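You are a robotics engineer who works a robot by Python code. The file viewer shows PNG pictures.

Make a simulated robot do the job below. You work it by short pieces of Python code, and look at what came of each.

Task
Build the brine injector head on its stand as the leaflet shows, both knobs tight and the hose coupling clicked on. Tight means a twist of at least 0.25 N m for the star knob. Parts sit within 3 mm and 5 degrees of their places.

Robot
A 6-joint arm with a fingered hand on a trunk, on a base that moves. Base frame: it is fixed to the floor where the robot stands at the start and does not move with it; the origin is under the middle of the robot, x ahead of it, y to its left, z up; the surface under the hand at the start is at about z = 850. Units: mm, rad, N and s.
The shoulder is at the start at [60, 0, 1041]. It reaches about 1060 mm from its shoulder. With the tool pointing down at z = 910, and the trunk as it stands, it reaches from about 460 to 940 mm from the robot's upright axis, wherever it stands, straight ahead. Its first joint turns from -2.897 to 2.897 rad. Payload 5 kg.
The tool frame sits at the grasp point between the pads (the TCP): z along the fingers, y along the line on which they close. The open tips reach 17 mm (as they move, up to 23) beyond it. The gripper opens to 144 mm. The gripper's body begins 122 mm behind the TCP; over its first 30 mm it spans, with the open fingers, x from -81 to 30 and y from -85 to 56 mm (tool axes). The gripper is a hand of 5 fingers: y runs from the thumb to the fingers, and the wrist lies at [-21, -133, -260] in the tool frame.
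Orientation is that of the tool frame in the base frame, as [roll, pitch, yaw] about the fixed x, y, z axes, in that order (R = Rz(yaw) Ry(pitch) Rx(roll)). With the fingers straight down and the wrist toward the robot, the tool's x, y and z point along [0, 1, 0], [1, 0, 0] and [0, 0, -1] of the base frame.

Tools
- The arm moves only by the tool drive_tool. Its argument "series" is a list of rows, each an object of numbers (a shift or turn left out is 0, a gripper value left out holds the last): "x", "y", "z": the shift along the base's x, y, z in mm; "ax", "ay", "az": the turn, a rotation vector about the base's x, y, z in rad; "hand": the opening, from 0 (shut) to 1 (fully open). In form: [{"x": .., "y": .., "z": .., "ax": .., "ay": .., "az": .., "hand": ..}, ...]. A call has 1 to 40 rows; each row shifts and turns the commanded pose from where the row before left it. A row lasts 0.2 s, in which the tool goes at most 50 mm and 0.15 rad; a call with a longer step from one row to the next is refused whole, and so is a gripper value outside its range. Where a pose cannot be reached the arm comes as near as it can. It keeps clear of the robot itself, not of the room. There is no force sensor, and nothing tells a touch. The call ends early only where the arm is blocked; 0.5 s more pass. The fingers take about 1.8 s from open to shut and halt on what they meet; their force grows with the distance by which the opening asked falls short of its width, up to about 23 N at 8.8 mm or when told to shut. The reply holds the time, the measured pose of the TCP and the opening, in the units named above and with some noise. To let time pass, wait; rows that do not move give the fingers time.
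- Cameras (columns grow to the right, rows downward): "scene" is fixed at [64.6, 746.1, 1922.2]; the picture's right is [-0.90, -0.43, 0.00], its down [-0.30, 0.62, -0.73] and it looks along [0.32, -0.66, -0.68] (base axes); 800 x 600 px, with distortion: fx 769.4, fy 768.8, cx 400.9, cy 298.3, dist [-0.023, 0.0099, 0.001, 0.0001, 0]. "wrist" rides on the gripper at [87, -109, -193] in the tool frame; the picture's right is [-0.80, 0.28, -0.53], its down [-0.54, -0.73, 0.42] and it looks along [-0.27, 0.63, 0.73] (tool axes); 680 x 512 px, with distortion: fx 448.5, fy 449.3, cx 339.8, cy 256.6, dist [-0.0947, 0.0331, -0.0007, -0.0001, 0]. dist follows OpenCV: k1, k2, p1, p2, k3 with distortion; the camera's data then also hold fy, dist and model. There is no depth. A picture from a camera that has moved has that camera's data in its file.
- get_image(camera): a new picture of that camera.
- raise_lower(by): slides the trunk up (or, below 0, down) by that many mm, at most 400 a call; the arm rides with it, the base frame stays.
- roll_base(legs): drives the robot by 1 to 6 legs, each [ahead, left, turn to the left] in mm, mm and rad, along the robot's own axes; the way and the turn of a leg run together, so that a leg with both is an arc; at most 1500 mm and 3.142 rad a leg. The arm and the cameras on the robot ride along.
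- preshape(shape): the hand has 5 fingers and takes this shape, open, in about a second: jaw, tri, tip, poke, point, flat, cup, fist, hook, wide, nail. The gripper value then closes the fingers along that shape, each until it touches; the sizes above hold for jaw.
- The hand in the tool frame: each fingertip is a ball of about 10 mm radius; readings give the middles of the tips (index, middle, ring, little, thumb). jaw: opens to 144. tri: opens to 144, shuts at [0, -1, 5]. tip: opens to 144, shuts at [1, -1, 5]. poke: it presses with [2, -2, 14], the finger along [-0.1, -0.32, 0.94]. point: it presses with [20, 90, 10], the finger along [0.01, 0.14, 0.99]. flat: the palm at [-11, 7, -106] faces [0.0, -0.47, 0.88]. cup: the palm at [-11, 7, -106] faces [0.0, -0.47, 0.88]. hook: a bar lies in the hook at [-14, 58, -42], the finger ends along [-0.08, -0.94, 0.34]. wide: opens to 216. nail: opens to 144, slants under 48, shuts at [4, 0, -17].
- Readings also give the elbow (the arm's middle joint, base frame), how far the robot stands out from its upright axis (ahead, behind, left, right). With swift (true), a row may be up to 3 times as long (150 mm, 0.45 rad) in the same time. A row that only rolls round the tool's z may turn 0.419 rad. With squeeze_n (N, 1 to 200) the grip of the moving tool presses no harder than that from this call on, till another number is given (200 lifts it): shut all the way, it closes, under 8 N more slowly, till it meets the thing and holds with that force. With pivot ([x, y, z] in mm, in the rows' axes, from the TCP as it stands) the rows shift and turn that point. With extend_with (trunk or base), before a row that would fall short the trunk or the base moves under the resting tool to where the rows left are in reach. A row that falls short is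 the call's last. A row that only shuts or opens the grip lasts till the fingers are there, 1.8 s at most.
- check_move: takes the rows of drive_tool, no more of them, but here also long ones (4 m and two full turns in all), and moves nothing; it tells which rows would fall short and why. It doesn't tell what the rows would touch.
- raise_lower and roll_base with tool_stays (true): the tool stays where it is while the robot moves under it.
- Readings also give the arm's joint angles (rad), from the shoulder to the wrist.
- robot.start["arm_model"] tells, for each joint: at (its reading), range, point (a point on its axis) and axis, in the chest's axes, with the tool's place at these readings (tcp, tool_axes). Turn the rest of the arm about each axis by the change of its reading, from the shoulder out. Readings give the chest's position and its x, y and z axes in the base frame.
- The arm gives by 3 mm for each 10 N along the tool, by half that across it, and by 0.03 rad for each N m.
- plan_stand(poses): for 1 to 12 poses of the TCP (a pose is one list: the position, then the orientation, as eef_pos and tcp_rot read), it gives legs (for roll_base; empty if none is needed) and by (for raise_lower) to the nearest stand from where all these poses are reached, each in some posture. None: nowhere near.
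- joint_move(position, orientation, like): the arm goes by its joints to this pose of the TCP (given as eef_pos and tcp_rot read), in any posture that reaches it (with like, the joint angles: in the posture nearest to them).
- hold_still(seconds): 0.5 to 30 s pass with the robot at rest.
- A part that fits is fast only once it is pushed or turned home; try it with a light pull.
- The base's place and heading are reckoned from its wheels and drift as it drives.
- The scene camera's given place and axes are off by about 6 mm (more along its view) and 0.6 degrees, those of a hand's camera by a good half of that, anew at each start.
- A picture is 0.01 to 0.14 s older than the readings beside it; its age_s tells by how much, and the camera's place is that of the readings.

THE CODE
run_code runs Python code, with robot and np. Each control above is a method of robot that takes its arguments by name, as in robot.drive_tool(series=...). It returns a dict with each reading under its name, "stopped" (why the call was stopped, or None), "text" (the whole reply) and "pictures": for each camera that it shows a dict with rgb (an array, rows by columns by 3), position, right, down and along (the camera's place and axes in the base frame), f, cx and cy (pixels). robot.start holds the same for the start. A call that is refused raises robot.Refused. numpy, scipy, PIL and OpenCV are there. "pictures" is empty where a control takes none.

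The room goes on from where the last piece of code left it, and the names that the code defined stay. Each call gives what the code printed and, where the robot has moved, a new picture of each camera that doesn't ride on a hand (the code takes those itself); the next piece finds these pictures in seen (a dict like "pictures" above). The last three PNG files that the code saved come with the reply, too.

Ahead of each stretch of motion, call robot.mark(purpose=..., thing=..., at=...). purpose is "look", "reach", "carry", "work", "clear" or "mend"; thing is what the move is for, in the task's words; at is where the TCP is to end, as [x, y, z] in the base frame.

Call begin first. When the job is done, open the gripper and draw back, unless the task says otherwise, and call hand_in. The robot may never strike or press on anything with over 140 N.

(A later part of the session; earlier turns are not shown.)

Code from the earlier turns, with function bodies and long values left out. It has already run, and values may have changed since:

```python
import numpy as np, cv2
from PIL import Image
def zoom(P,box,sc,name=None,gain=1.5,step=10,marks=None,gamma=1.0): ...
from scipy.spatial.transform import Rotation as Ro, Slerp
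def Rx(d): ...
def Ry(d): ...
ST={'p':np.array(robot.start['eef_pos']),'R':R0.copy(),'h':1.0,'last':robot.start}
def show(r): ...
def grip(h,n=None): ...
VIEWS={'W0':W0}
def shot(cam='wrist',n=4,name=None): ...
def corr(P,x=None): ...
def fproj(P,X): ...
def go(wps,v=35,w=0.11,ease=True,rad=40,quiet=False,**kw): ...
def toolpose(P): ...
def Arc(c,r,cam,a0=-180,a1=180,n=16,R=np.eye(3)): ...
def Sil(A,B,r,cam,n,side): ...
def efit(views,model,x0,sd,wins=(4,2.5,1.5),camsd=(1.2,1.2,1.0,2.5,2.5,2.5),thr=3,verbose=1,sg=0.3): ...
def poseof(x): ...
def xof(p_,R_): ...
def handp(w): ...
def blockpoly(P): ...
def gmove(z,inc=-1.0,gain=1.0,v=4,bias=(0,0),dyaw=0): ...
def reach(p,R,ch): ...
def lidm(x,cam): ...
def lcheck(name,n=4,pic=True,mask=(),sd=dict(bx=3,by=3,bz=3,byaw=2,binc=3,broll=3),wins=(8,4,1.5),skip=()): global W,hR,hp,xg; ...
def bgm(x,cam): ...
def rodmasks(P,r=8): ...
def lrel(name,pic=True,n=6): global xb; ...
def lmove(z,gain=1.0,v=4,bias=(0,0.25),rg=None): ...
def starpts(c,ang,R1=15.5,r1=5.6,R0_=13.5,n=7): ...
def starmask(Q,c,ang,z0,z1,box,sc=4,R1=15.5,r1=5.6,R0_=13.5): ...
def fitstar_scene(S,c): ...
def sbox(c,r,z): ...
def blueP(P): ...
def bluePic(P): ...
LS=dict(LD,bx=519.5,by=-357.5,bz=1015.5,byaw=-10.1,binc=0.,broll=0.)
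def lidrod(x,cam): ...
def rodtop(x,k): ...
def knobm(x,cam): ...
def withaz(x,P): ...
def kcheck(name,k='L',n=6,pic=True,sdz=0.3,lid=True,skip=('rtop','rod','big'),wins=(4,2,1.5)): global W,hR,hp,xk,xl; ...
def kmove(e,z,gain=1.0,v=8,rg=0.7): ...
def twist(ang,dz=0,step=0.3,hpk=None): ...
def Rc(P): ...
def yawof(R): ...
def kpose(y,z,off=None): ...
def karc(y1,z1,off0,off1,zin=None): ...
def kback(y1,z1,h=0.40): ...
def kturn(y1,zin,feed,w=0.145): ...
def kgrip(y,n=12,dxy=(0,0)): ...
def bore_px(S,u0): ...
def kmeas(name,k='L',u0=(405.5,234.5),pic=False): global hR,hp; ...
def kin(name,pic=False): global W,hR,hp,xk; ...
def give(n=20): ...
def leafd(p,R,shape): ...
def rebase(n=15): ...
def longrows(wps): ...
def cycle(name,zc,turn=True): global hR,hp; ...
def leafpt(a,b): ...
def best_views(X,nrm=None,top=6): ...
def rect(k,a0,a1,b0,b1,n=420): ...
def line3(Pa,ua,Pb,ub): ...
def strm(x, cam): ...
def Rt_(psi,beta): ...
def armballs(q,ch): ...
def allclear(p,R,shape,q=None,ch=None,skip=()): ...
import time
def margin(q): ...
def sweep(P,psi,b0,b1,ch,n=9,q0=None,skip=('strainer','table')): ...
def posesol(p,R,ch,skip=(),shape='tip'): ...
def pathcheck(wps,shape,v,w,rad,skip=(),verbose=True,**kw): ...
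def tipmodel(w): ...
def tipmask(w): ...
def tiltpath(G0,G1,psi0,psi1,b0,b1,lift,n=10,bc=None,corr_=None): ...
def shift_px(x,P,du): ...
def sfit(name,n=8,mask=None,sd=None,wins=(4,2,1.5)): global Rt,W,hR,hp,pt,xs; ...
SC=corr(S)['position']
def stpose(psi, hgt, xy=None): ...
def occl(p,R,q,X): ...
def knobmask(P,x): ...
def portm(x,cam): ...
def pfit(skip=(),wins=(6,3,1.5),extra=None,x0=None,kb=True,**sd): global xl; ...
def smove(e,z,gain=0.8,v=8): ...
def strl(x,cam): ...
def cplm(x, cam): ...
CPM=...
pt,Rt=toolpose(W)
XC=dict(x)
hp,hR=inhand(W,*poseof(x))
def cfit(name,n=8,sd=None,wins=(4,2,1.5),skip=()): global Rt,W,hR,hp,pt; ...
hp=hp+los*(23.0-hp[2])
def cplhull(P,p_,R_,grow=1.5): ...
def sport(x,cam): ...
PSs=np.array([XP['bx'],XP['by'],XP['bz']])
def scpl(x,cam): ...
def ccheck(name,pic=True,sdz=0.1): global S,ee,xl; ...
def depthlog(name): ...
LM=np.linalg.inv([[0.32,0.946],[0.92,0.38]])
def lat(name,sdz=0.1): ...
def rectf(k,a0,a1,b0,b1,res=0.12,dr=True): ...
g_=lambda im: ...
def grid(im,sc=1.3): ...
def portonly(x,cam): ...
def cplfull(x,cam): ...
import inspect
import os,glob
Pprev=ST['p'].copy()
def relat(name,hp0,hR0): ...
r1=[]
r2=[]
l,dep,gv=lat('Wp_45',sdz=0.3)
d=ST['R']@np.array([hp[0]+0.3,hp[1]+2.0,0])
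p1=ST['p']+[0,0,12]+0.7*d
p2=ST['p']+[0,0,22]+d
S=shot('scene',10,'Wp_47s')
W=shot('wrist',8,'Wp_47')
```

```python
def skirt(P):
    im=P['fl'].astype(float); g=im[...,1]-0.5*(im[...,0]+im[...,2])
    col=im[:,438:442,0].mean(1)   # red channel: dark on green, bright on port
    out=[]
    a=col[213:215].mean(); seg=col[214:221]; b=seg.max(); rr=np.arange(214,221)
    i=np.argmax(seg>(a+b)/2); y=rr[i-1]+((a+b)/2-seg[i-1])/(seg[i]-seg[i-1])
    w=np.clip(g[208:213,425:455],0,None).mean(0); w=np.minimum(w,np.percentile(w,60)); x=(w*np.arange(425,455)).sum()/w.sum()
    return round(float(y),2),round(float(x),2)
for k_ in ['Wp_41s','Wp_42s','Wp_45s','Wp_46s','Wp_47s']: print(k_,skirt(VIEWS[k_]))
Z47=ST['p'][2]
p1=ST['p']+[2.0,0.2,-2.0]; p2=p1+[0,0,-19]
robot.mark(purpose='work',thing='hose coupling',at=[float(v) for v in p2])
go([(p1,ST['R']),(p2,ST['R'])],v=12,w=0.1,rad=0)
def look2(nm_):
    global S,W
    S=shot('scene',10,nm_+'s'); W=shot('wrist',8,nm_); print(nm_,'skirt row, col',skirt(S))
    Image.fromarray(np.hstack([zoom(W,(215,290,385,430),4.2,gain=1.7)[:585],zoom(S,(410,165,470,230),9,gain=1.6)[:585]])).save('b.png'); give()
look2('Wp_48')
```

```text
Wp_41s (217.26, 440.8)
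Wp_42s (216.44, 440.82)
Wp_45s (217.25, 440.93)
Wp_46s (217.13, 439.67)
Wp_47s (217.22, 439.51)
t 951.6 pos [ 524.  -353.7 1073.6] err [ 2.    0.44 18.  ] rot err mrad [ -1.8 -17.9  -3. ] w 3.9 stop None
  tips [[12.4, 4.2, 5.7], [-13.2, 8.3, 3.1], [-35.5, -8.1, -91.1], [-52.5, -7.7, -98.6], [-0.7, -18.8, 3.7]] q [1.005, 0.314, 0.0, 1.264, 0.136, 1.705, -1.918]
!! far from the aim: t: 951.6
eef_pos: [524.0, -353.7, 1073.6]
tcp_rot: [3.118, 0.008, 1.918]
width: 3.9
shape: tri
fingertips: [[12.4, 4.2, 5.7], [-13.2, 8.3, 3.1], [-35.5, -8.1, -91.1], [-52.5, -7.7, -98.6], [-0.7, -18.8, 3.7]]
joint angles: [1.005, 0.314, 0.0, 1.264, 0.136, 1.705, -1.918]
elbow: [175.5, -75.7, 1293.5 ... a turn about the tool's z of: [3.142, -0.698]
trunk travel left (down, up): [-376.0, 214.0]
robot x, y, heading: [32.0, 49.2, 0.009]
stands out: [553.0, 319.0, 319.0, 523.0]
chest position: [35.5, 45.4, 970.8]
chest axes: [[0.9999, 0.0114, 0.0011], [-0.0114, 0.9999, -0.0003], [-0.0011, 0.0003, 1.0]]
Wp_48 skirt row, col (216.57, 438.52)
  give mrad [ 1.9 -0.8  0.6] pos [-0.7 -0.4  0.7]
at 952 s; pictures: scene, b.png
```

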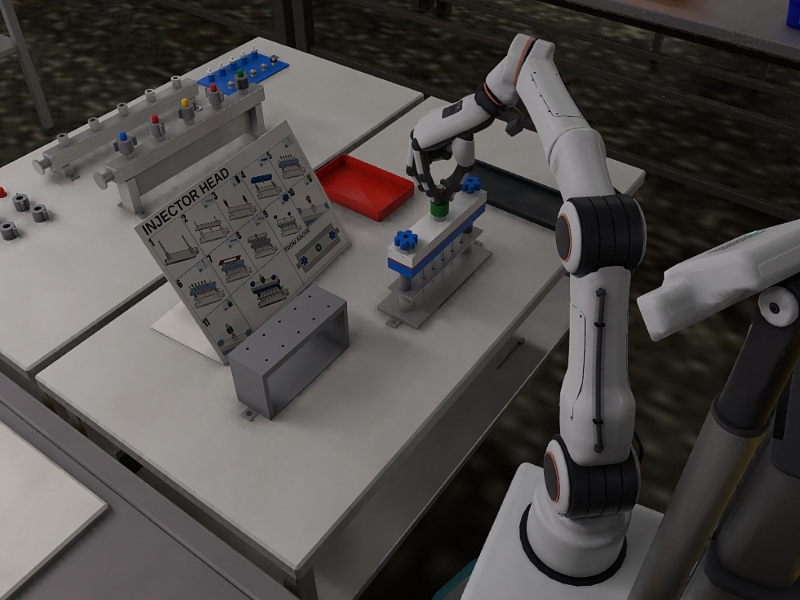

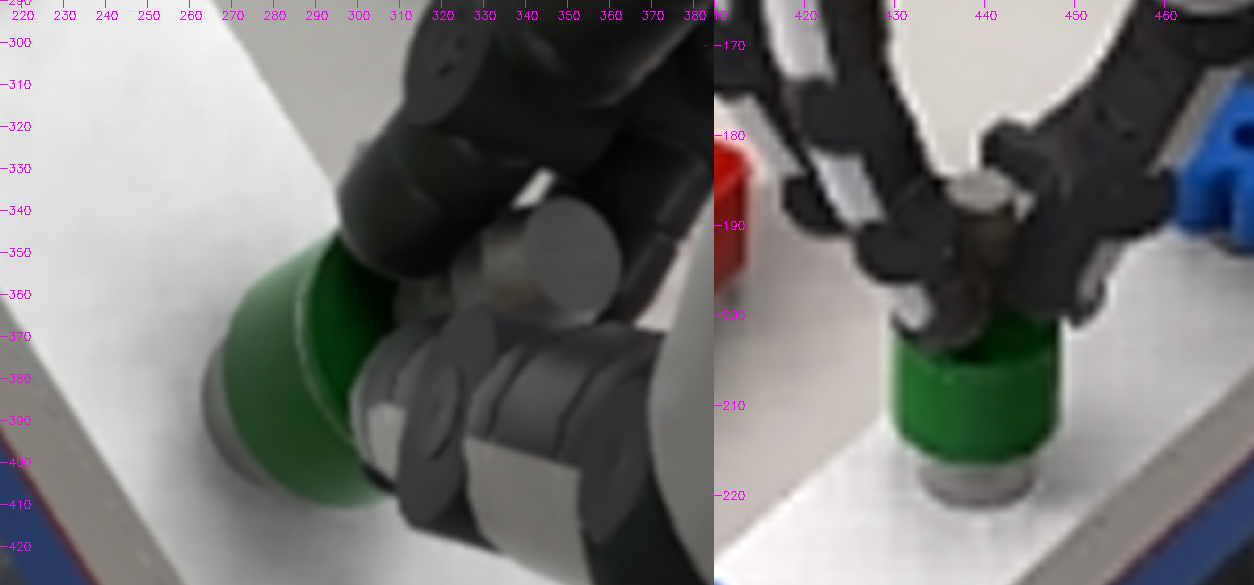

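```python
print(ST['p'],p2, np.degrees(Ro.from_matrix(ST['R']@Rt_(20,0).T).as_rotvec()).round(2))
def cplv(x,cam):
    p_,R_=poseof(x); A=lambda s:p_+R_@[0,0,s]; m={}
    m['foot']=Arc(A(0.4),XC['rb']-0.2,cam,-85,85,22,R_)
    for sd_ in(-1,1): m['side%d'%sd_]=Sil(A(2),A(XC['hb']-2),XC['rb'],cam,6,sd_)
    m['top']=Arc(A(XC['H']),XC['rt'],cam,-180,180,20,R_)
    return m
def scpl2(x,cam):
    p_,R_=poseof(x); A=lambda s:p_+R_@[0,0,s]
    m={'foot':Arc(A(0.4),17.5,cam,-75,75,14,R_)}
    for sd_ in(-1,1): m['side%d'%sd_]=Sil(A(1),A(22),17.7,cam,6,sd_)
    return m
THUMB2=np.array([[294,405],[292,388],[300,368],[322,360],[340,364],[390,362],[390,450],[305,450]],float)
def both(nm_,mask=None,pic=True):
    Wv=VIEWS[nm_]; Sv=VIEWS[nm_+'s']; pt_,Rt_l=toolpose(Wv); mask=[THUMB2] if mask is None else mask
    x0=dict(LS,bx=519.0,by=-354.5); f0=np.array([518.5,-355.5,1029.8]); ms=[cplhull(Wv,f0,np.eye(3)),CPM[0],handp(24)]+knobmask(Wv,x0)
    xl_,o=efit([dict(P=Wv,fix=True,mask=ms,skip=('kb','big','pin','ptop'))],portm,x0,dict(bx=3,by=3,bz=0.8,byaw=.5,binc=.25,broll=.25),wins=(6,3,1.5),verbose=0)
    pL,RL2=poseof(xl_); g=pL+[0.8,-1.2,14.5]
    xc_,oc_=efit([dict(P=Wv,fix=True,mask=mask)],cplv,dict(bx=g[0],by=g[1],bz=g[2],byaw=0,binc=0,broll=0),dict(bx=2,by=2,bz=1.0,binc=2,broll=2),wins=(4,2,1.5),verbose=0)
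    pc2,Rc_2=poseof(xc_); ew=pc2-pL; g=PSs+ew
    xs_,os_=efit([dict(P=Sv,fix=True,mask=[])],scpl2,dict(bx=g[0],by=g[1],bz=g[2],byaw=0,binc=0,broll=0),dict(bx=3,by=3),wins=(2,1.5,1),verbose=0); es=np.array([xs_['bx'],xs_['by'],xs_['bz']])-PSs
    dw=(pc2-Wv['position']); dw/=np.linalg.norm(dw); ds=(g-SC)/np.linalg.norm(g-SC)
    Aw=(np.eye(3)-np.outer(dw,dw))/0.35**2+np.outer(dw,dw)/1.5**2; As=(np.eye(3)-np.outer(ds,ds))/0.45**2
    e=np.linalg.solve(Aw+As,Aw@ew+As@es); l=np.array([ew[:2]@[0.32,0.946],es[:2]@[0.92,0.38]])
    print(nm_,'wrist',ew.round(2),'scene',es.round(2),'joint',e.round(2),'l',l.round(2),'xy',(LM@l).round(2),'tilt',np.degrees(Rc_2[:2,2]).round(1),'in hand',(Rt_l.T@(pc2-pt_)).round(1))
    if pic:
        a=zoom(Wv,(215,290,385,430),4.2,gain=1.7,marks=np.vstack([oc_[0]['u'][oc_[0]['ok']],o[0]['u'][o[0]['ok']]])); b=zoom(Sv,(410,165,470,230),9,gain=1.6,marks=os_[0]['u'][os_[0]['ok']]); Image.fromarray(np.hstack([a[:585],b[:585]])).save('a.png')
    return e,l
both('Wp_46',[np.array([[286,420],[290,392],[305,380],[345,386],[372,382],[372,350],[392,322],[420,322],[420,450],[290,450]],float)],False)
both('Wp_47',[np.array([[290,405],[291,385],[300,369],[322,366],[340,368],[390,368],[390,450],[300,450]],float)],False)
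both('Wp_48')
```

```text
[ 524.  -353.7 1073.6] [ 522.   -354.14 1055.6 ] [ 0.03 -1.43 -0.1 ]
Wp_46 wrist [-0.84 -0.99 13.21] scene [ 0.18 -1.62 13.21] joint [-0.52 -1.03 13.35] l [-1.2  -0.46] xy [ 0.03 -1.28] tilt [0.7 0.4] in hand [-1.1 -0.8 23.3]
Wp_47 wrist [-1.92 -1.15 14.6 ] scene [-0.98 -0.05 14.6 ] joint [-1.02 -1.29 13.58] l [-1.7  -0.92] xy [-0.3 -1.7] tilt [0.5 0. ] in hand [ 0.4 -4.2 46.7]
Wp_48 wrist [ 0.46 -1.62 14.71] scene [ 1.23 -0.32 14.71] joint [ 1.37 -1.78 13.58] l [-1.38  1.01] xy [ 1.97 -2.13] tilt [0.8 0.8] in hand [-1.2 -4.5 44.7]
at 952 s; pictures: a.png
```

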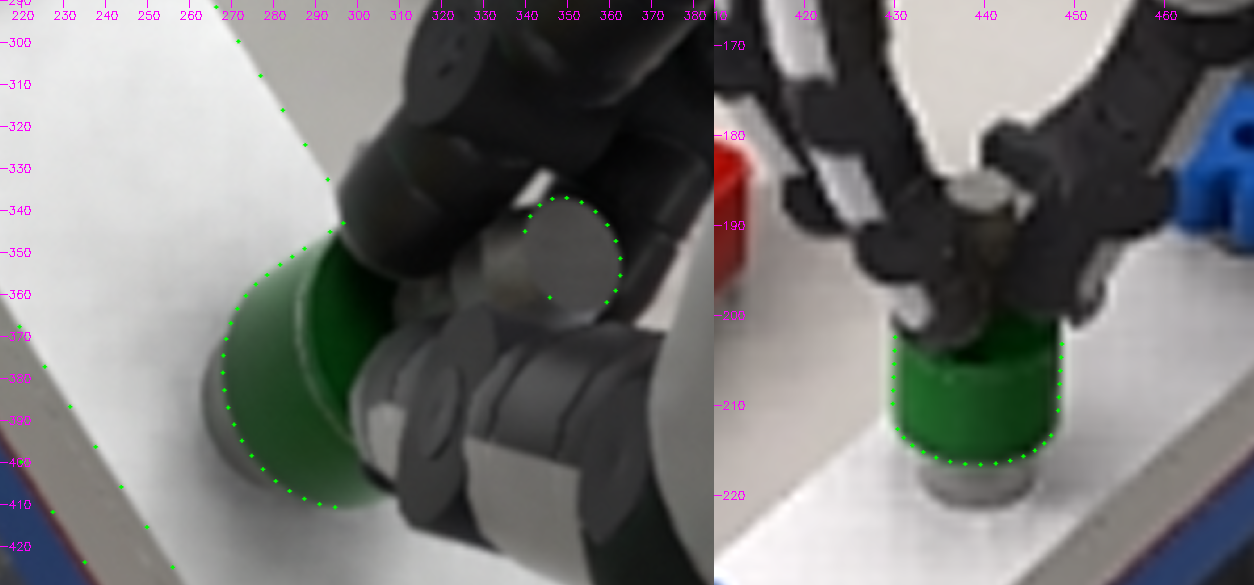

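```python
Rold=Ro.from_rotvec(-np.array([-1.8,-17.9,-3.0])*1e-3).as_matrix()@ST['R']; CMD=dict(p=p2.copy(),R=Rold)
def raw(ds):
    rows=[dict(x=float(d[0]),y=float(d[1]),z=float(d[2])) for d in ds]
    r=robot.drive_tool(series=rows); CMD['p']=CMD['p']+np.sum(ds,0); ST['p'],ST['R']=CMD['p'].copy(),CMD['R'].copy(); show(r); return r
robot.mark(purpose='work',thing='hose coupling',at=[float(v) for v in CMD['p']+[-2.4,0.3,-6.3]])
r=raw([np.array([-0.8,0.1,-2.1])]*3)
look2('Wp_49'); both('Wp_49')
```

```text
t 952.5 pos [ 523.6 -353.3 1073.5] err [ 4.    0.54 24.2 ] rot err mrad [ -1.5 -27.4  -2.9] w 4.1 stop None
  tips [[11.3, 4.3, 4.3], [-13.2, 8.3, 3.1], [-35.1, -7.2, -92.8], [-51.8, -7.4, -100.5], [-1.4, -19.3, 4.3]] q [1.009, 0.307, 0.0, 1.274, 0.147, 1.698, -1.923]
Wp_49 skirt row, col (216.65, 438.61)
  give mrad [ -1.6 -26.2  -1.6] pos [ 3.   1.5 24.3]
Wp_49 wrist [ 0.44 -1.18 14.62] scene [ 1.15 -0.17 14.62] joint [ 1.22 -1.32 13.71] l [-0.97  1.  ] xy [ 1.75 -1.62] tilt [0.6 1.1] in hand [-1.3 -4.8 44.4]
at 953 s; pictures: scene, b.png, a.png
```

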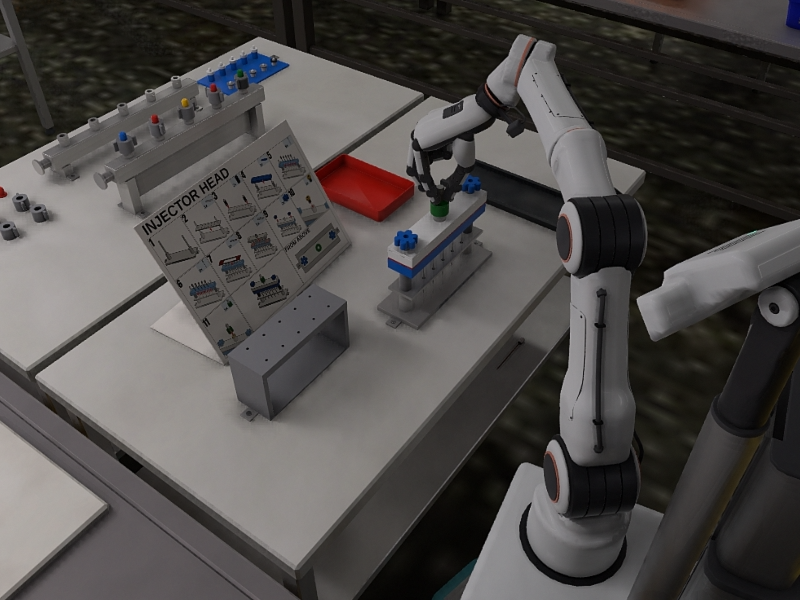

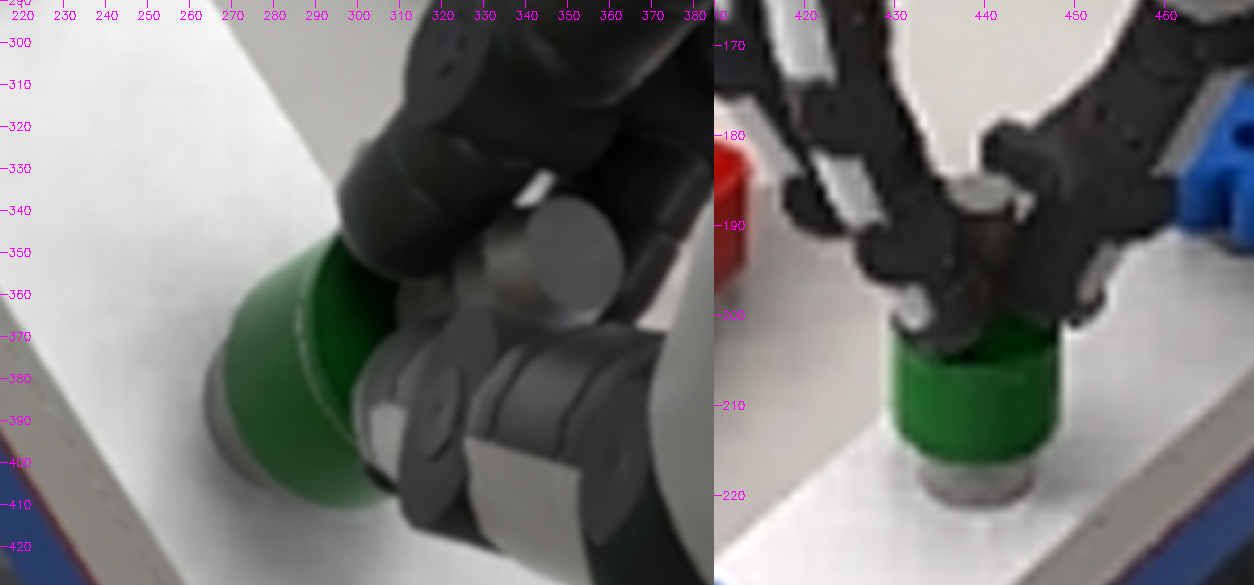

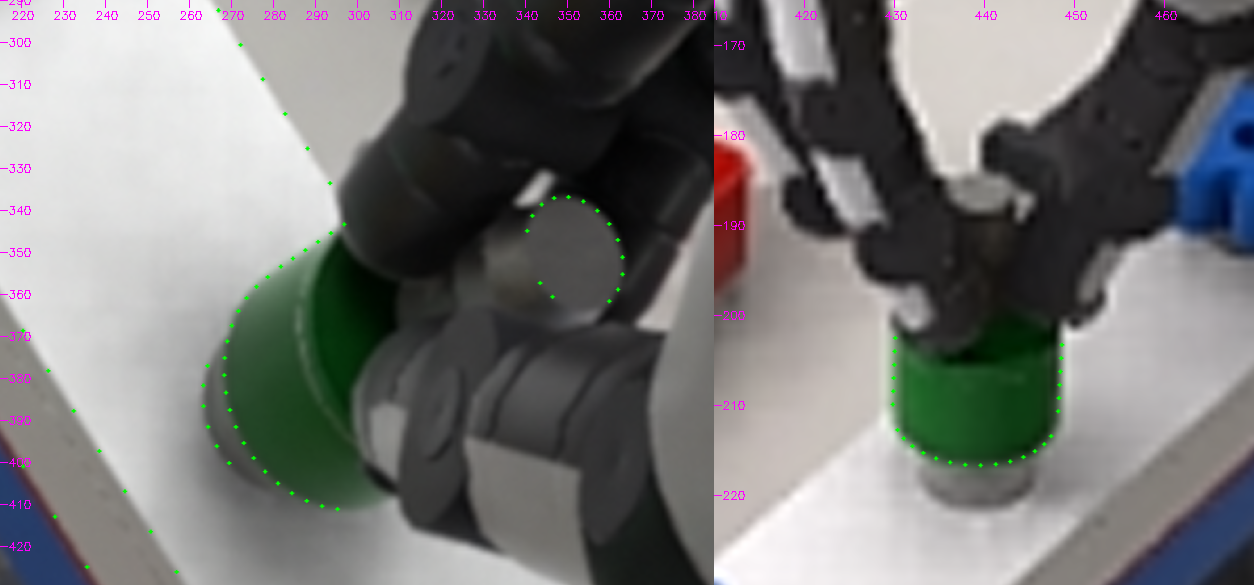

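```python
tg_=np.array([522.2,-353.8,1079.6]); d=tg_-CMD['p']
robot.mark(purpose='work',thing='hose coupling',at=[float(v) for v in tg_])
r=raw([d*f for f in (0.15,0.3,0.3,0.15,0.06,0.04)])
look2('Wp_50'); both('Wp_50')
```

```text
t 954.1 pos [ 523.3 -353.8 1078.6] err [ 1.1  0.  -1. ] rot err mrad [ 4.4  0.3 -3.1] w 3.4 stop None
  tips [[11.9, 3.8, 4.9], [-13.1, 8.2, 4.6], [-35.1, -7.2, -92.8], [-51.8, -7.4, -100.5], [-1.3, -18.4, 3.4]] q [1.002, 0.325, 0.0, 1.23, 0.106, 1.738, -1.909]
Wp_50 skirt row, col (215.19, 438.4)
  give mrad [3.4 0.4 0.8] pos [ 1.7 -0.6 -1.6]
Wp_50 wrist [ 1.21 -1.61 16.11] scene [ 2.56 -2.67 16.11] joint [ 1.5  -1.6  16.54] l [-1.14  1.34] xy [ 2.27 -1.97] tilt [ 3.9 -0.2] in hand [-0.8 -3.6 47.1]
at 954 s; pictures: scene, b.png, a.png
```

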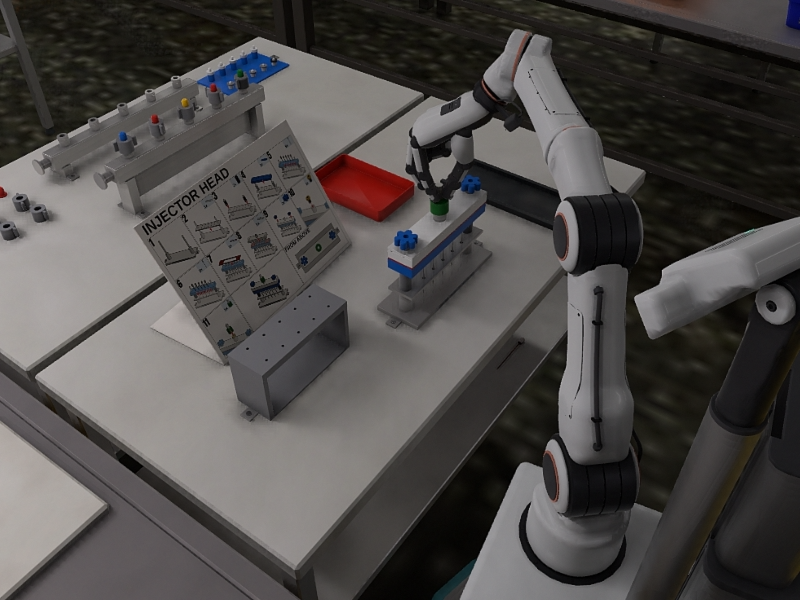

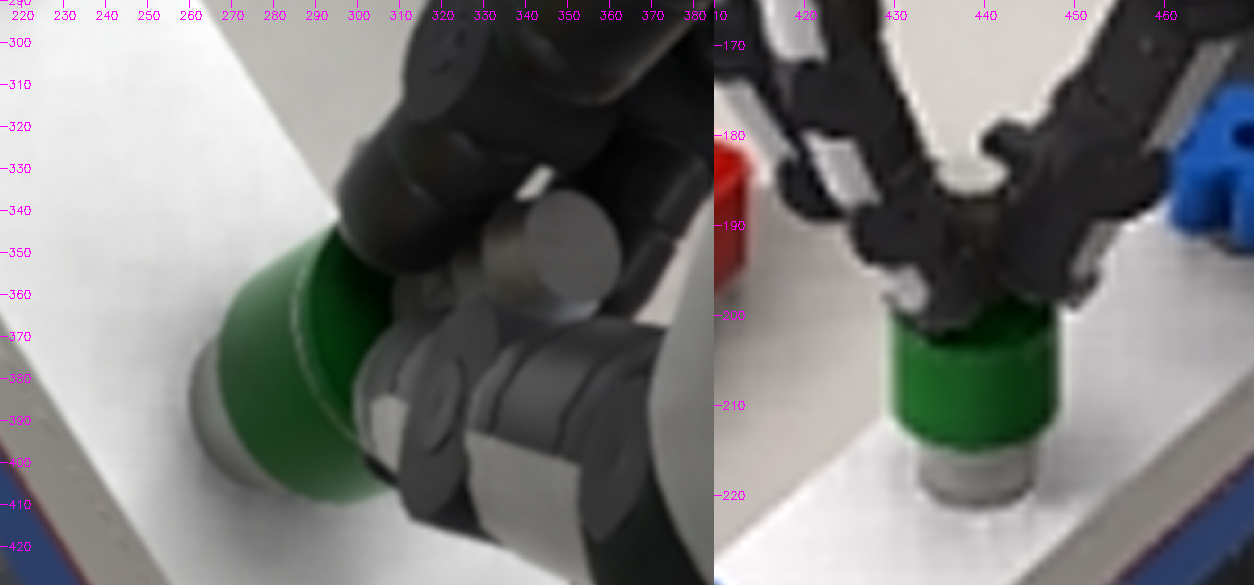

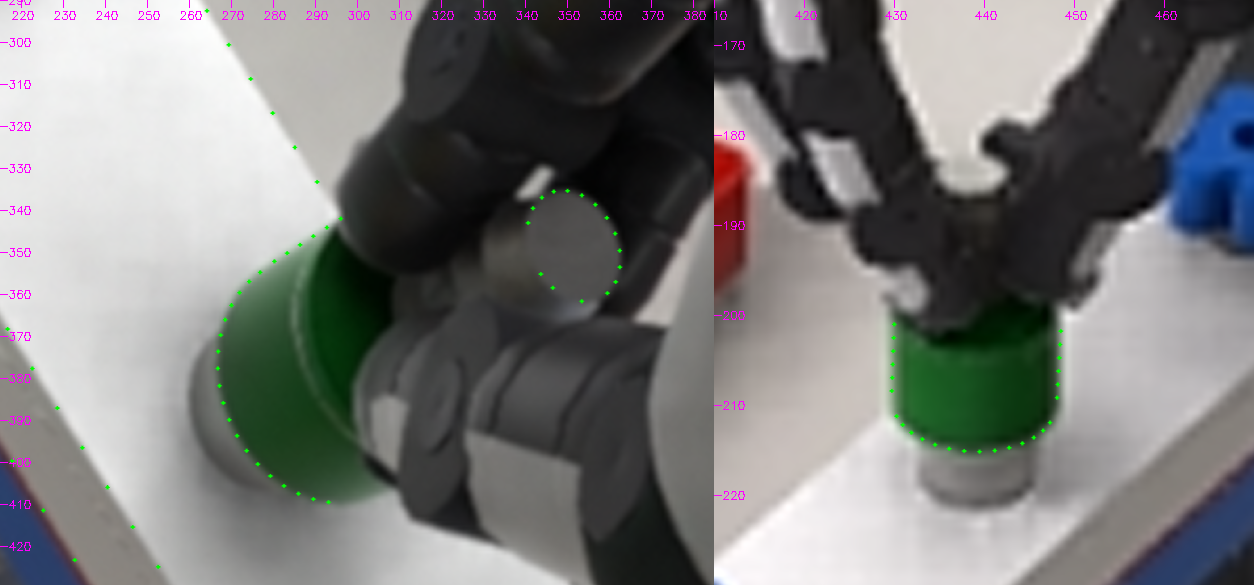

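```python
def stack(a0,a1,b0,b1,refk,res=0.14,top=25,thr=0.93,keys_=None):
    ref_,_=rectf(refk,a0,a1,b0,b1,res); g0=cv2.GaussianBlur(ref_.mean(2).astype(np.float32),(0,0),2); out=[]
    X=leafpt(np.array((a0+a1)/2),np.array((b0+b1)/2))
    for k,P in VIEWS.items():
        if P['rgb'].shape[1]==800 or 'fl' not in P: continue
        Q=corr(P); d=X-Q['position']
        if d@Q['along']<50 or np.linalg.norm(d)>560: continue
        u=fproj(Q,X).ravel()
        if not(15<u[0]<665 and 15<u[1]<497): continue
        try:
            im,ok=rectf(k,a0,a1,b0,b1,res); g=cv2.GaussianBlur(im.mean(2).astype(np.float32),(0,0),2)
            sh,_r=cv2.phaseCorrelate(cv2.GaussianBlur(g0,(0,0),3)-cv2.GaussianBlur(g0,(0,0),25),cv2.GaussianBlur(g,(0,0),3)-cv2.GaussianBlur(g,(0,0),25))
            best=None
            for s0 in ((0,0),sh):
                wm=np.array([[1,0,s0[0]],[0,1,s0[1]]],np.float32)
                try: cc,wm=cv2.findTransformECC(g0,g,wm,cv2.MOTION_AFFINE,(3,60,1e-5),None,15)
                except cv2.error: continue
                if best is None or cc>best[0]: best=(cc,wm)
            if best and best[0]>thr:
                im=cv2.warpAffine(im,best[1],im.shape[1::-1],flags=cv2.INTER_LINEAR|cv2.WARP_INVERSE_MAP,borderMode=cv2.BORDER_REPLICATE)
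                out.append((cv2.Laplacian(cv2.GaussianBlur(im.mean(2),(0,0),3),-1).std(),k,im,best[0]))
        except Exception as e: pass
    out.sort(key=lambda t:-t[0]); out=out[:top]; print([(o[1],round(o[3],2)) for o in out])
    return np.mean([o[2] for o in out],0)
def sharp(im,s=5,a=1.0): return np.clip(im+a*(im-cv2.GaussianBlur(im,(0,0),s)),0,255).astype(np.uint8)
t0=time.time()
im11=stack(0.02,0.215,0.10,0.32,'now_w'); print(time.time()-t0)
Image.fromarray(sharp(im11)).save('a.png')
a,_=rectf('Wf3',0.58,0.8,0.3,0.6,res=0.12,dr=False); Image.fromarray(sharp(a)).save('b.png')
```

```text
[('Wd3', 0.94)]
67.49714422225952
at 954 s; pictures: a.png, b.png
```

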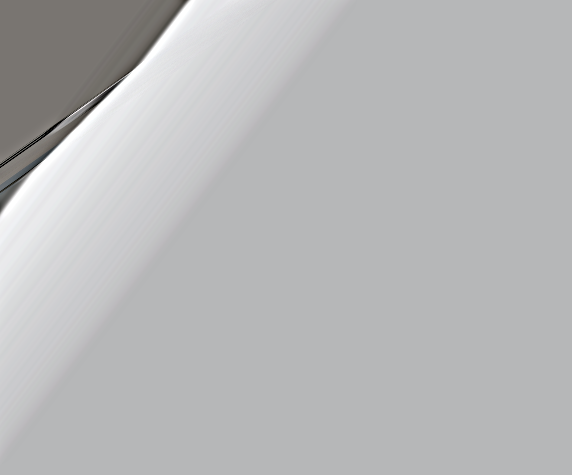

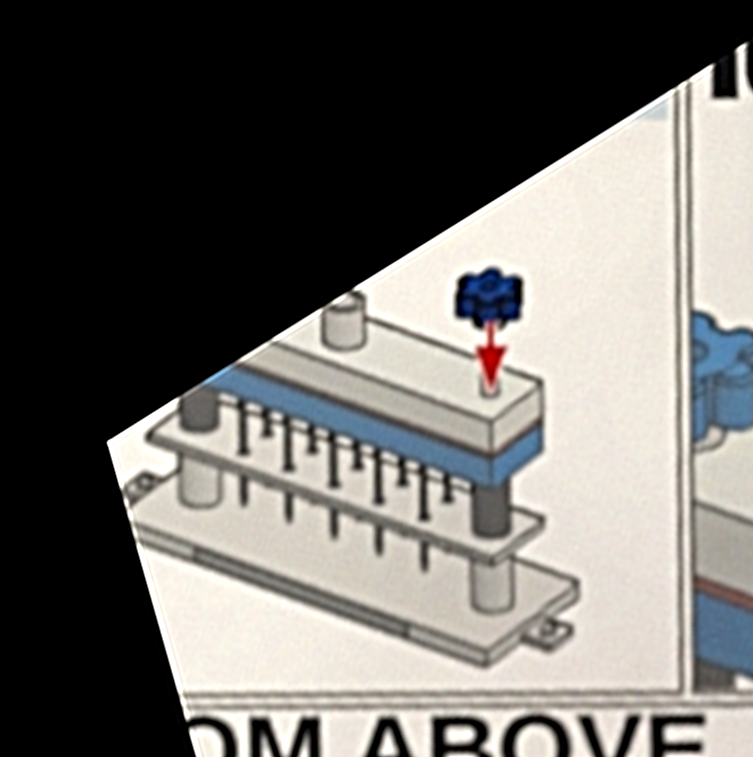

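```python
ims=[]
for k_,dr_ in (('Wn0',True),('W4',False),('Wl9',True),('Wk17',True),('Wh5',True),('now_w',True)):
    a,ok_=rectf(k_,-0.02,0.24,0.0,0.34,res=0.22,dr=dr_); ims.append(sharp(a,4,0.8))
Image.fromarray(np.vstack([np.hstack(ims[:3]),np.hstack(ims[3:])])).save('a.png')
```

```text
at 954 s; pictures: a.png
```

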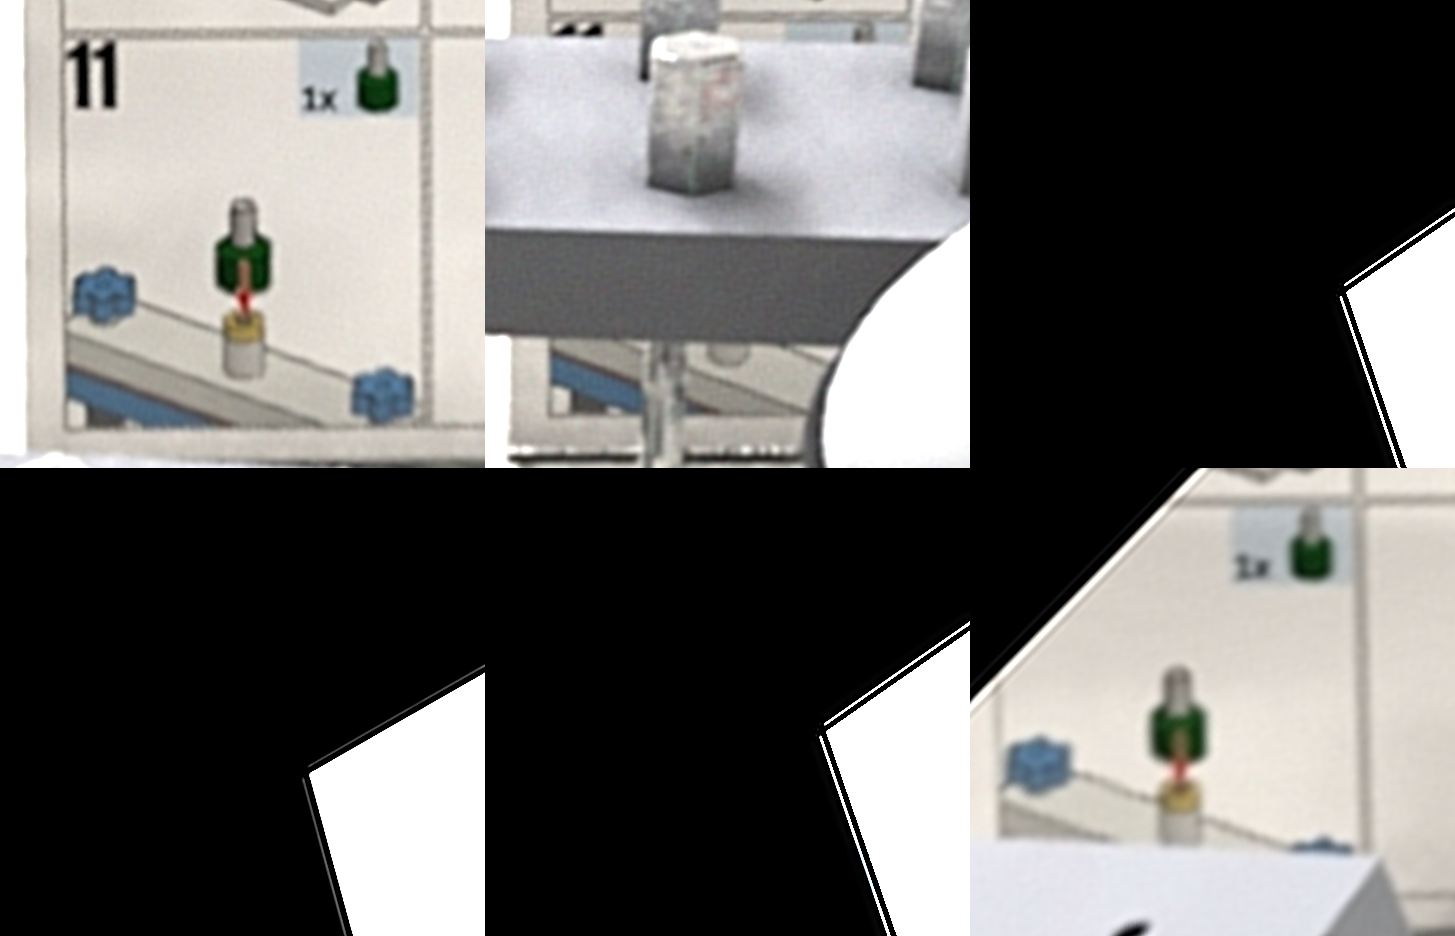

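```python
HB2=dict(p=np.array([-0.8,-3.6,46.4]),tilt=np.zeros(2))
def both2(nm_,pic=True,shoot=True):
    global W,S
    if shoot: S=shot('scene',10,nm_+'s'); W=shot('wrist',8,nm_)
    Wv=VIEWS[nm_]; Sv=VIEWS[nm_+'s']; pt_,Rt_l=toolpose(Wv); mask=[THUMB2]
    def pose(x):
        R_=Rx(x['a'])@Ry(x['b']); piv=pt_+Rt_l@(np.array([HB2['p'][0]+x['dx'],HB2['p'][1]+x['dy'],HB2['p'][2]-39+x['dz']])); return piv-R_@[0,0,39],R_
    def mdl(x,cam):
        p_,R_=pose(x); return cplv(xof(p_,R_),cam)
    x,oc_=efit([dict(P=Wv,fix=True,mask=mask)],mdl,dict(a=0,b=0,dx=0,dy=0,dz=0),dict(a=3,b=3,dx=1,dy=1,dz=0.4),wins=(5,2.5,1.5),verbose=0); pc2,Rc_2=pose(x)
    x0=dict(LS,bx=519.0,by=-354.5); ms=[cplhull(Wv,pc2,Rc_2),CPM[0],handp(24)]+knobmask(Wv,x0)
    xl_,o=efit([dict(P=Wv,fix=True,mask=ms,skip=('kb','big','pin','ptop'))],portm,x0,dict(bx=3,by=3,bz=0.8,byaw=.5,binc=.25,broll=.25),wins=(6,3,1.5),verbose=0)
    pL,RL2=poseof(xl_); ew=pc2-pL; g=PSs+ew; xg_=xof(g,Rc_2)
    xs_,os_=efit([dict(P=Sv,fix=True,mask=[])],scpl2,xg_,dict(bx=3,by=3),wins=(2,1.5,1),verbose=0); es=np.array([xs_['bx'],xs_['by'],xs_['bz']])-PSs
    dw=(pc2-Wv['position']); dw/=np.linalg.norm(dw); ds=(g-SC)/np.linalg.norm(g-SC)
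    Aw=(np.eye(3)-np.outer(dw,dw))/0.35**2+np.outer(dw,dw)/1.5**2; As=(np.eye(3)-np.outer(ds,ds))/0.45**2
    e=np.linalg.solve(Aw+As,Aw@ew+As@es); l=np.array([ew[:2]@[0.32,0.946],es[:2]@[0.92,0.38]])
    print(nm_,'wrist',ew.round(2),'scene',es.round(2),'joint',e.round(2),'l',l.round(2),'off',(LM@l-[0.9,-1.4]).round(2),'tilt',np.degrees(Rc_2[:2,2]).round(1),'in hand',(Rt_l.T@(pc2-pt_)).round(1),'cmd z %.1f give %.1f'%(CMD['p'][2],pt_[2]-CMD['p'][2]+1.8))
    if pic:
        v0=int(fproj(corr(Sv),g).ravel()[1])-45
        a=zoom(Wv,(215,290,385,430),4.2,gain=1.7,marks=np.vstack([oc_[0]['u'][oc_[0]['ok']],o[0]['u'][o[0]['ok']]])); b=zoom(Sv,(410,max(v0,150),470,max(v0,150)+75),7.8,gain=1.6,marks=os_[0]['u'][os_[0]['ok']]); Image.fromarray(np.hstack([a[:585],b[:585]])).save('a.png')
    return e,LM@l-[0.9,-1.4],np.degrees(Rc_2[:2,2])
for k_ in ('Wp_47','Wp_48','Wp_49','Wp_50'): both2(k_,False,False)
robot.mark(purpose='mend',thing='hose coupling',at=[float(v) for v in CMD['p']+[-2.2,0.3,48]])
r=raw([np.array(d,float) for d in ([-1.4,0.2,1],[-0.8,0.1,4],[0,0,8],[0,0,12],[0,0,13],[0,0,7],[0,0,3])])
both2('Wp_51')
```

```text
Wp_47 wrist [-1.92 -1.13 14.67] scene [-1.15  0.11 14.67] joint [-1.06 -1.27 13.6 ] l [-1.68 -1.02] off [-1.33 -0.23] tilt [0.5 0.1] in hand [ 0.4 -4.2 46.6] cmd z 1079.6 give -1.0
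Wp_48 wrist [ 1.15 -1.56 13.25] scene [ 1.69 -2.23 13.25] joint [ 1.18 -1.54 13.58] l [-1.11  0.71] off [ 0.56 -0.27] tilt [1.3 0.7] in hand [-1.6 -4.1 46.1] cmd z 1079.6 give -3.5
Wp_49 wrist [ 1.15 -1.38 13.05] scene [ 1.66 -2.28 13.05] joint [ 1.07 -1.35 13.55] l [-0.94  0.66] off [ 0.41 -0.04] tilt [1.2 0.9] in hand [-1.8 -4.2 46. ] cmd z 1079.6 give -4.2
Wp_50 wrist [ 0.91 -1.16 17.01] scene [ 1.34 -1.42 17.01] joint [ 1.03 -1.16 17.09] l [-0.81  0.69] off [0.38 0.11] tilt [3.4 0. ] in hand [-0.5 -4.  46. ] cmd z 1079.6 give 0.2
t 956.0 pos [ 521.5 -353.9 1124.4] err [ 1.5 -0.4 -3.2] rot err mrad [ 4.4  0.3 -3.1] w 3.1 stop None
  tips [[11.9, 3.8, 4.9], [-11.9, 9.8, 4.6], [-34.6, -5.7, -92.8], [-51.8, -7.4, -100.5], [-1.3, -18.4, 3.4]] q [1.005, 0.344, 0.0, 1.089, 0.038, 1.874, -1.902]
Wp_51 wrist [-1.87  0.21 63.68] scene [-1.13 -0.05 63.68] joint [-1.59  0.2  63.68] l [-0.4  -1.06] off [-2.03  1.36] tilt [ 2.9 -0.2] in hand [-0.1 -3.9 46.1] cmd z 1127.6 give -0.5
at 956 s; pictures: scene, a.png
```

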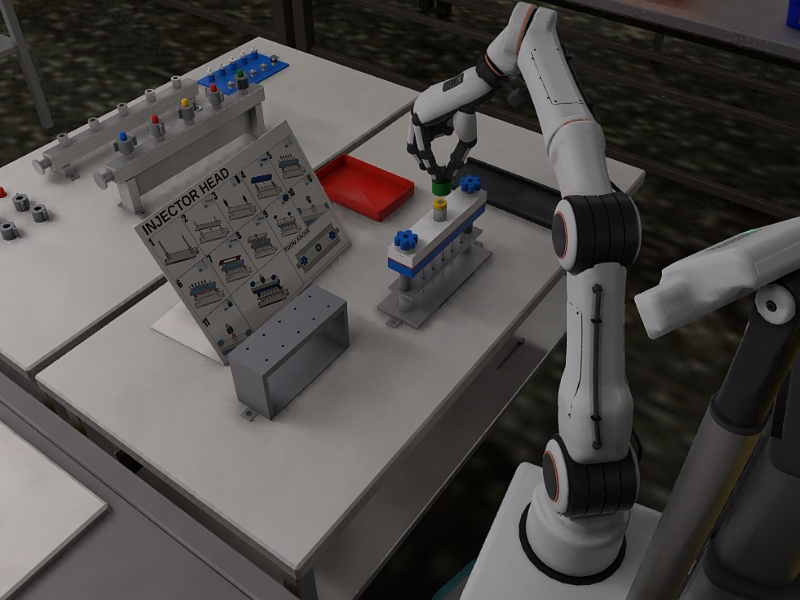

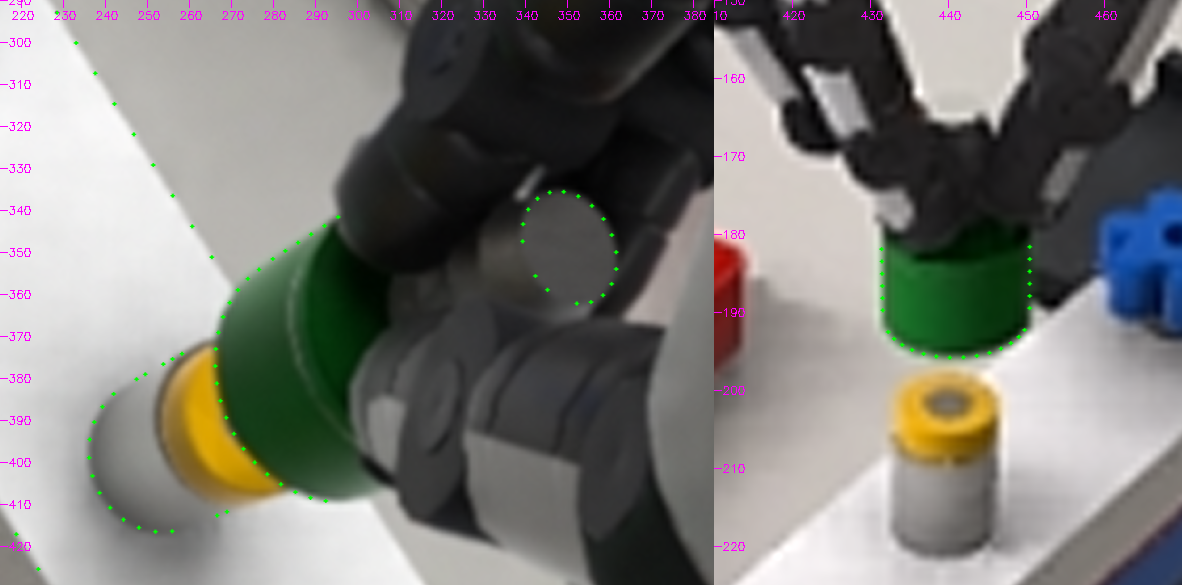

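```python
def raw6(ds,rv=None,fr=None):
    rows=[]
    for i,d in enumerate(ds):
        row=dict(x=float(d[0]),y=float(d[1]),z=float(d[2]))
        if rv is not None:
            row.update(ax=float(rv[i][0]),ay=float(rv[i][1]),az=float(rv[i][2])); CMD['R']=Ro.from_rotvec(rv[i]).as_matrix()@CMD['R']
        rows.append(row)
    r=robot.drive_tool(series=rows); CMD['p']=CMD['p']+np.sum(ds,0); ST['p'],ST['R']=CMD['p'].copy(),CMD['R'].copy(); show(r); return r
fr=np.array([0.12,0.28,0.32,0.2,0.08]); D=np.array([-0.1,-1.0,-22.5]); RV=np.radians([-0.1,-2.6,0])
robot.mark(purpose='carry',thing='hose coupling',at=[float(v) for v in CMD['p']+D+[0,0,-28]])
r=raw6([D*f for f in fr],[RV*f for f in fr])
both2('Wp_52')
```

```text
t 957.3 pos [ 522.9 -354.6 1101.6] err [ 3.  -0.1 -3.5] rot err mrad [ 6.8  0.1 -0.7] w 2.6 stop None
  tips [[13.0, 1.5, 4.8], [-12.3, 9.2, 3.7], [-34.6, -5.7, -92.8], [-51.8, -7.4, -100.5], [0.2, -17.6, 3.6]] q [1.023, 0.309, 0.0, 1.206, 0.133, 1.772, -1.932]
Wp_52 wrist [ 1.65 -2.04 41.06] scene [ 2.14 -1.83 41.06] joint [ 2.   -2.1  40.77] l [-1.41  1.27] off [ 1.42 -0.87] tilt [1.2 1.3] in hand [-1.  -3.6 45.9] cmd z 1105.1 give -1.5
at 957 s; pictures: scene, a.png
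```

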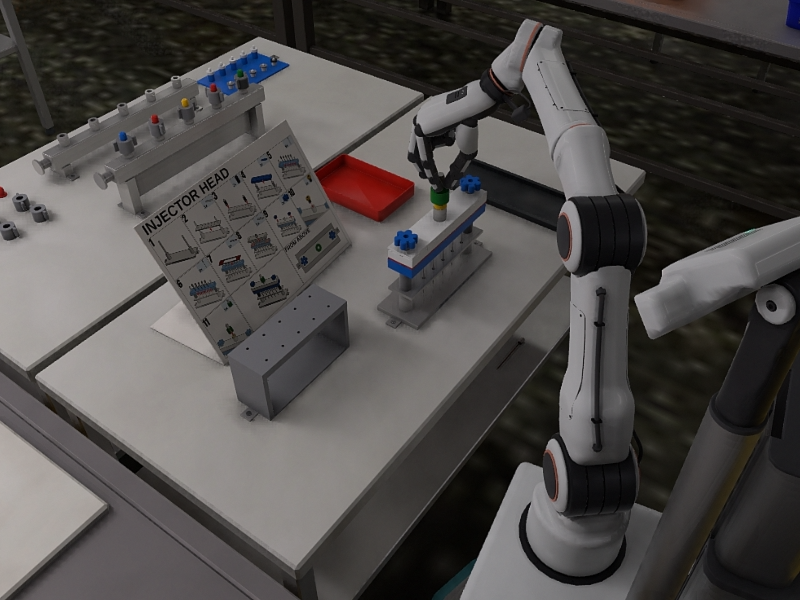

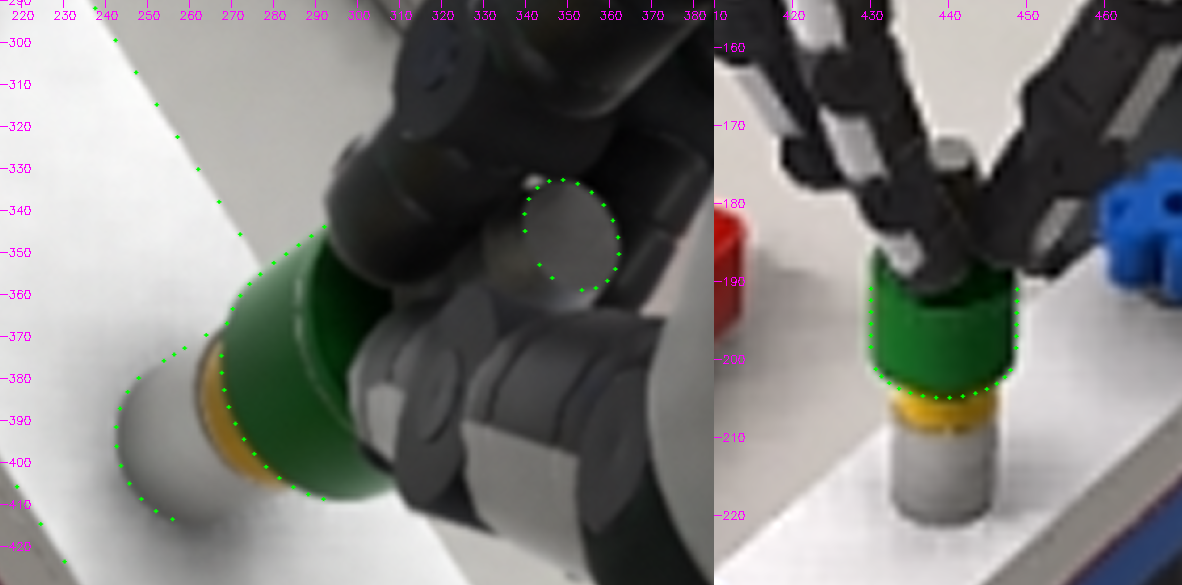

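```python
ds=[np.array([-0.6,0.3,-0.6]),np.array([-0.6,0.3,-0.8])]+[np.array([0,0,-1.0])]*8
r=raw(ds); both2('Wp_53')
```

```text
t 959.5 pos [ 519.8 -356.9 1092.3] err [ 1.1 -3.  -3.4] rot err mrad [ 6.8  0.1 -0.7] w 2.1 stop None
  tips [[11.2, 1.4, 4.0], [-13.6, 8.4, 4.7], [-34.6, -5.7, -92.8], [-51.8, -7.4, -100.5], [-0.4, -16.6, 3.7]] q [1.026, 0.304, 0.0, 1.236, 0.145, 1.749, -1.941]
Wp_53 wrist [ 0.18 -2.78 32.2 ] scene [ 0.06 -0.91 32.2 ] joint [ 0.85 -2.91 30.95] l [-2.57 -0.29] off [ 0.03 -1.63] tilt [1.2 0.6] in hand [-1.1 -3.  46. ] cmd z 1095.7 give -0.1
at 960 s; pictures: scene, a.png
```

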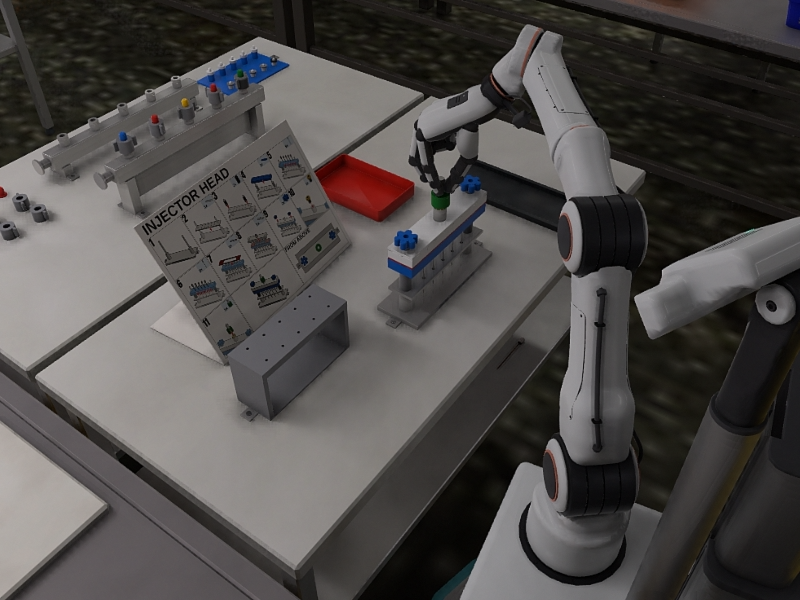

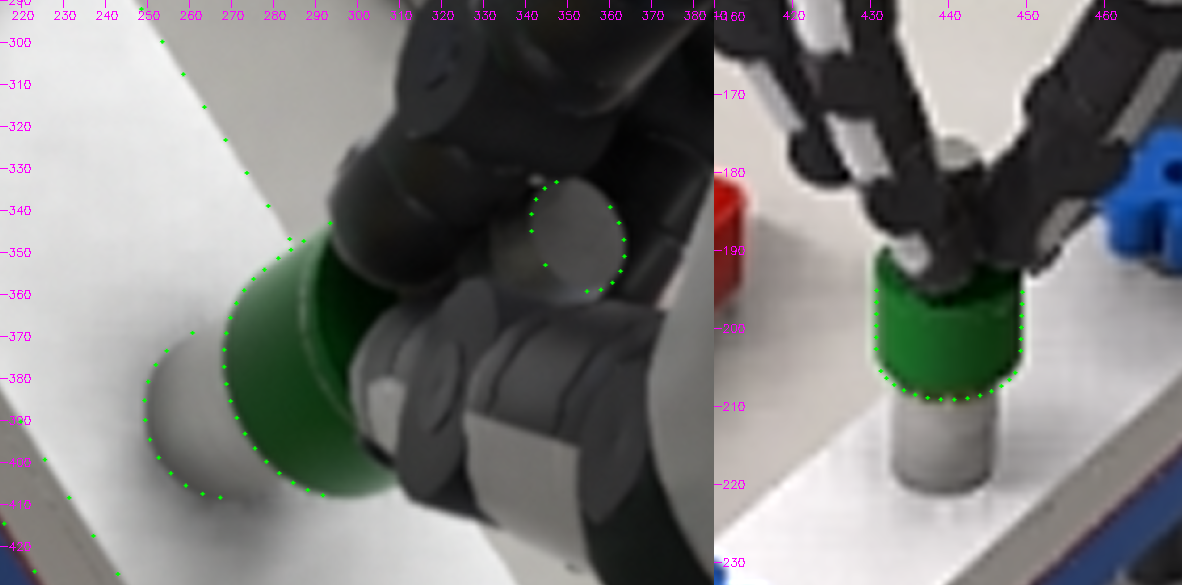

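```python
r=raw([np.array([0,0.6,-0.5]),np.array([0,0.6,-0.5])]); e,off_,tl_=both2('Wp_54')
```

```text
t 960.4 pos [ 520.7 -353.7 1091.9] err [ 2.  -1.  -2.8] rot err mrad [ 6.8  0.1 -0.7] w 1.8 stop None
  tips [[11.2, 1.4, 4.0], [-13.6, 8.4, 4.7], [-34.6, -5.7, -92.8], [-51.8, -7.4, -100.5], [-0.4, -16.6, 3.7]] q [1.025, 0.298, 0.0, 1.244, 0.147, 1.742, -1.937]
Wp_54 wrist [ 0.37 -1.31 31.22] scene [ 0.7  -1.08 31.22] joint [ 0.64 -1.35 30.97] l [-1.12  0.24] off [-0.03 -0.07] tilt [1.5 1. ] in hand [-1.3 -3.2 45.9] cmd z 1094.7 give -0.2
at 960 s; pictures: scene, a.png
```

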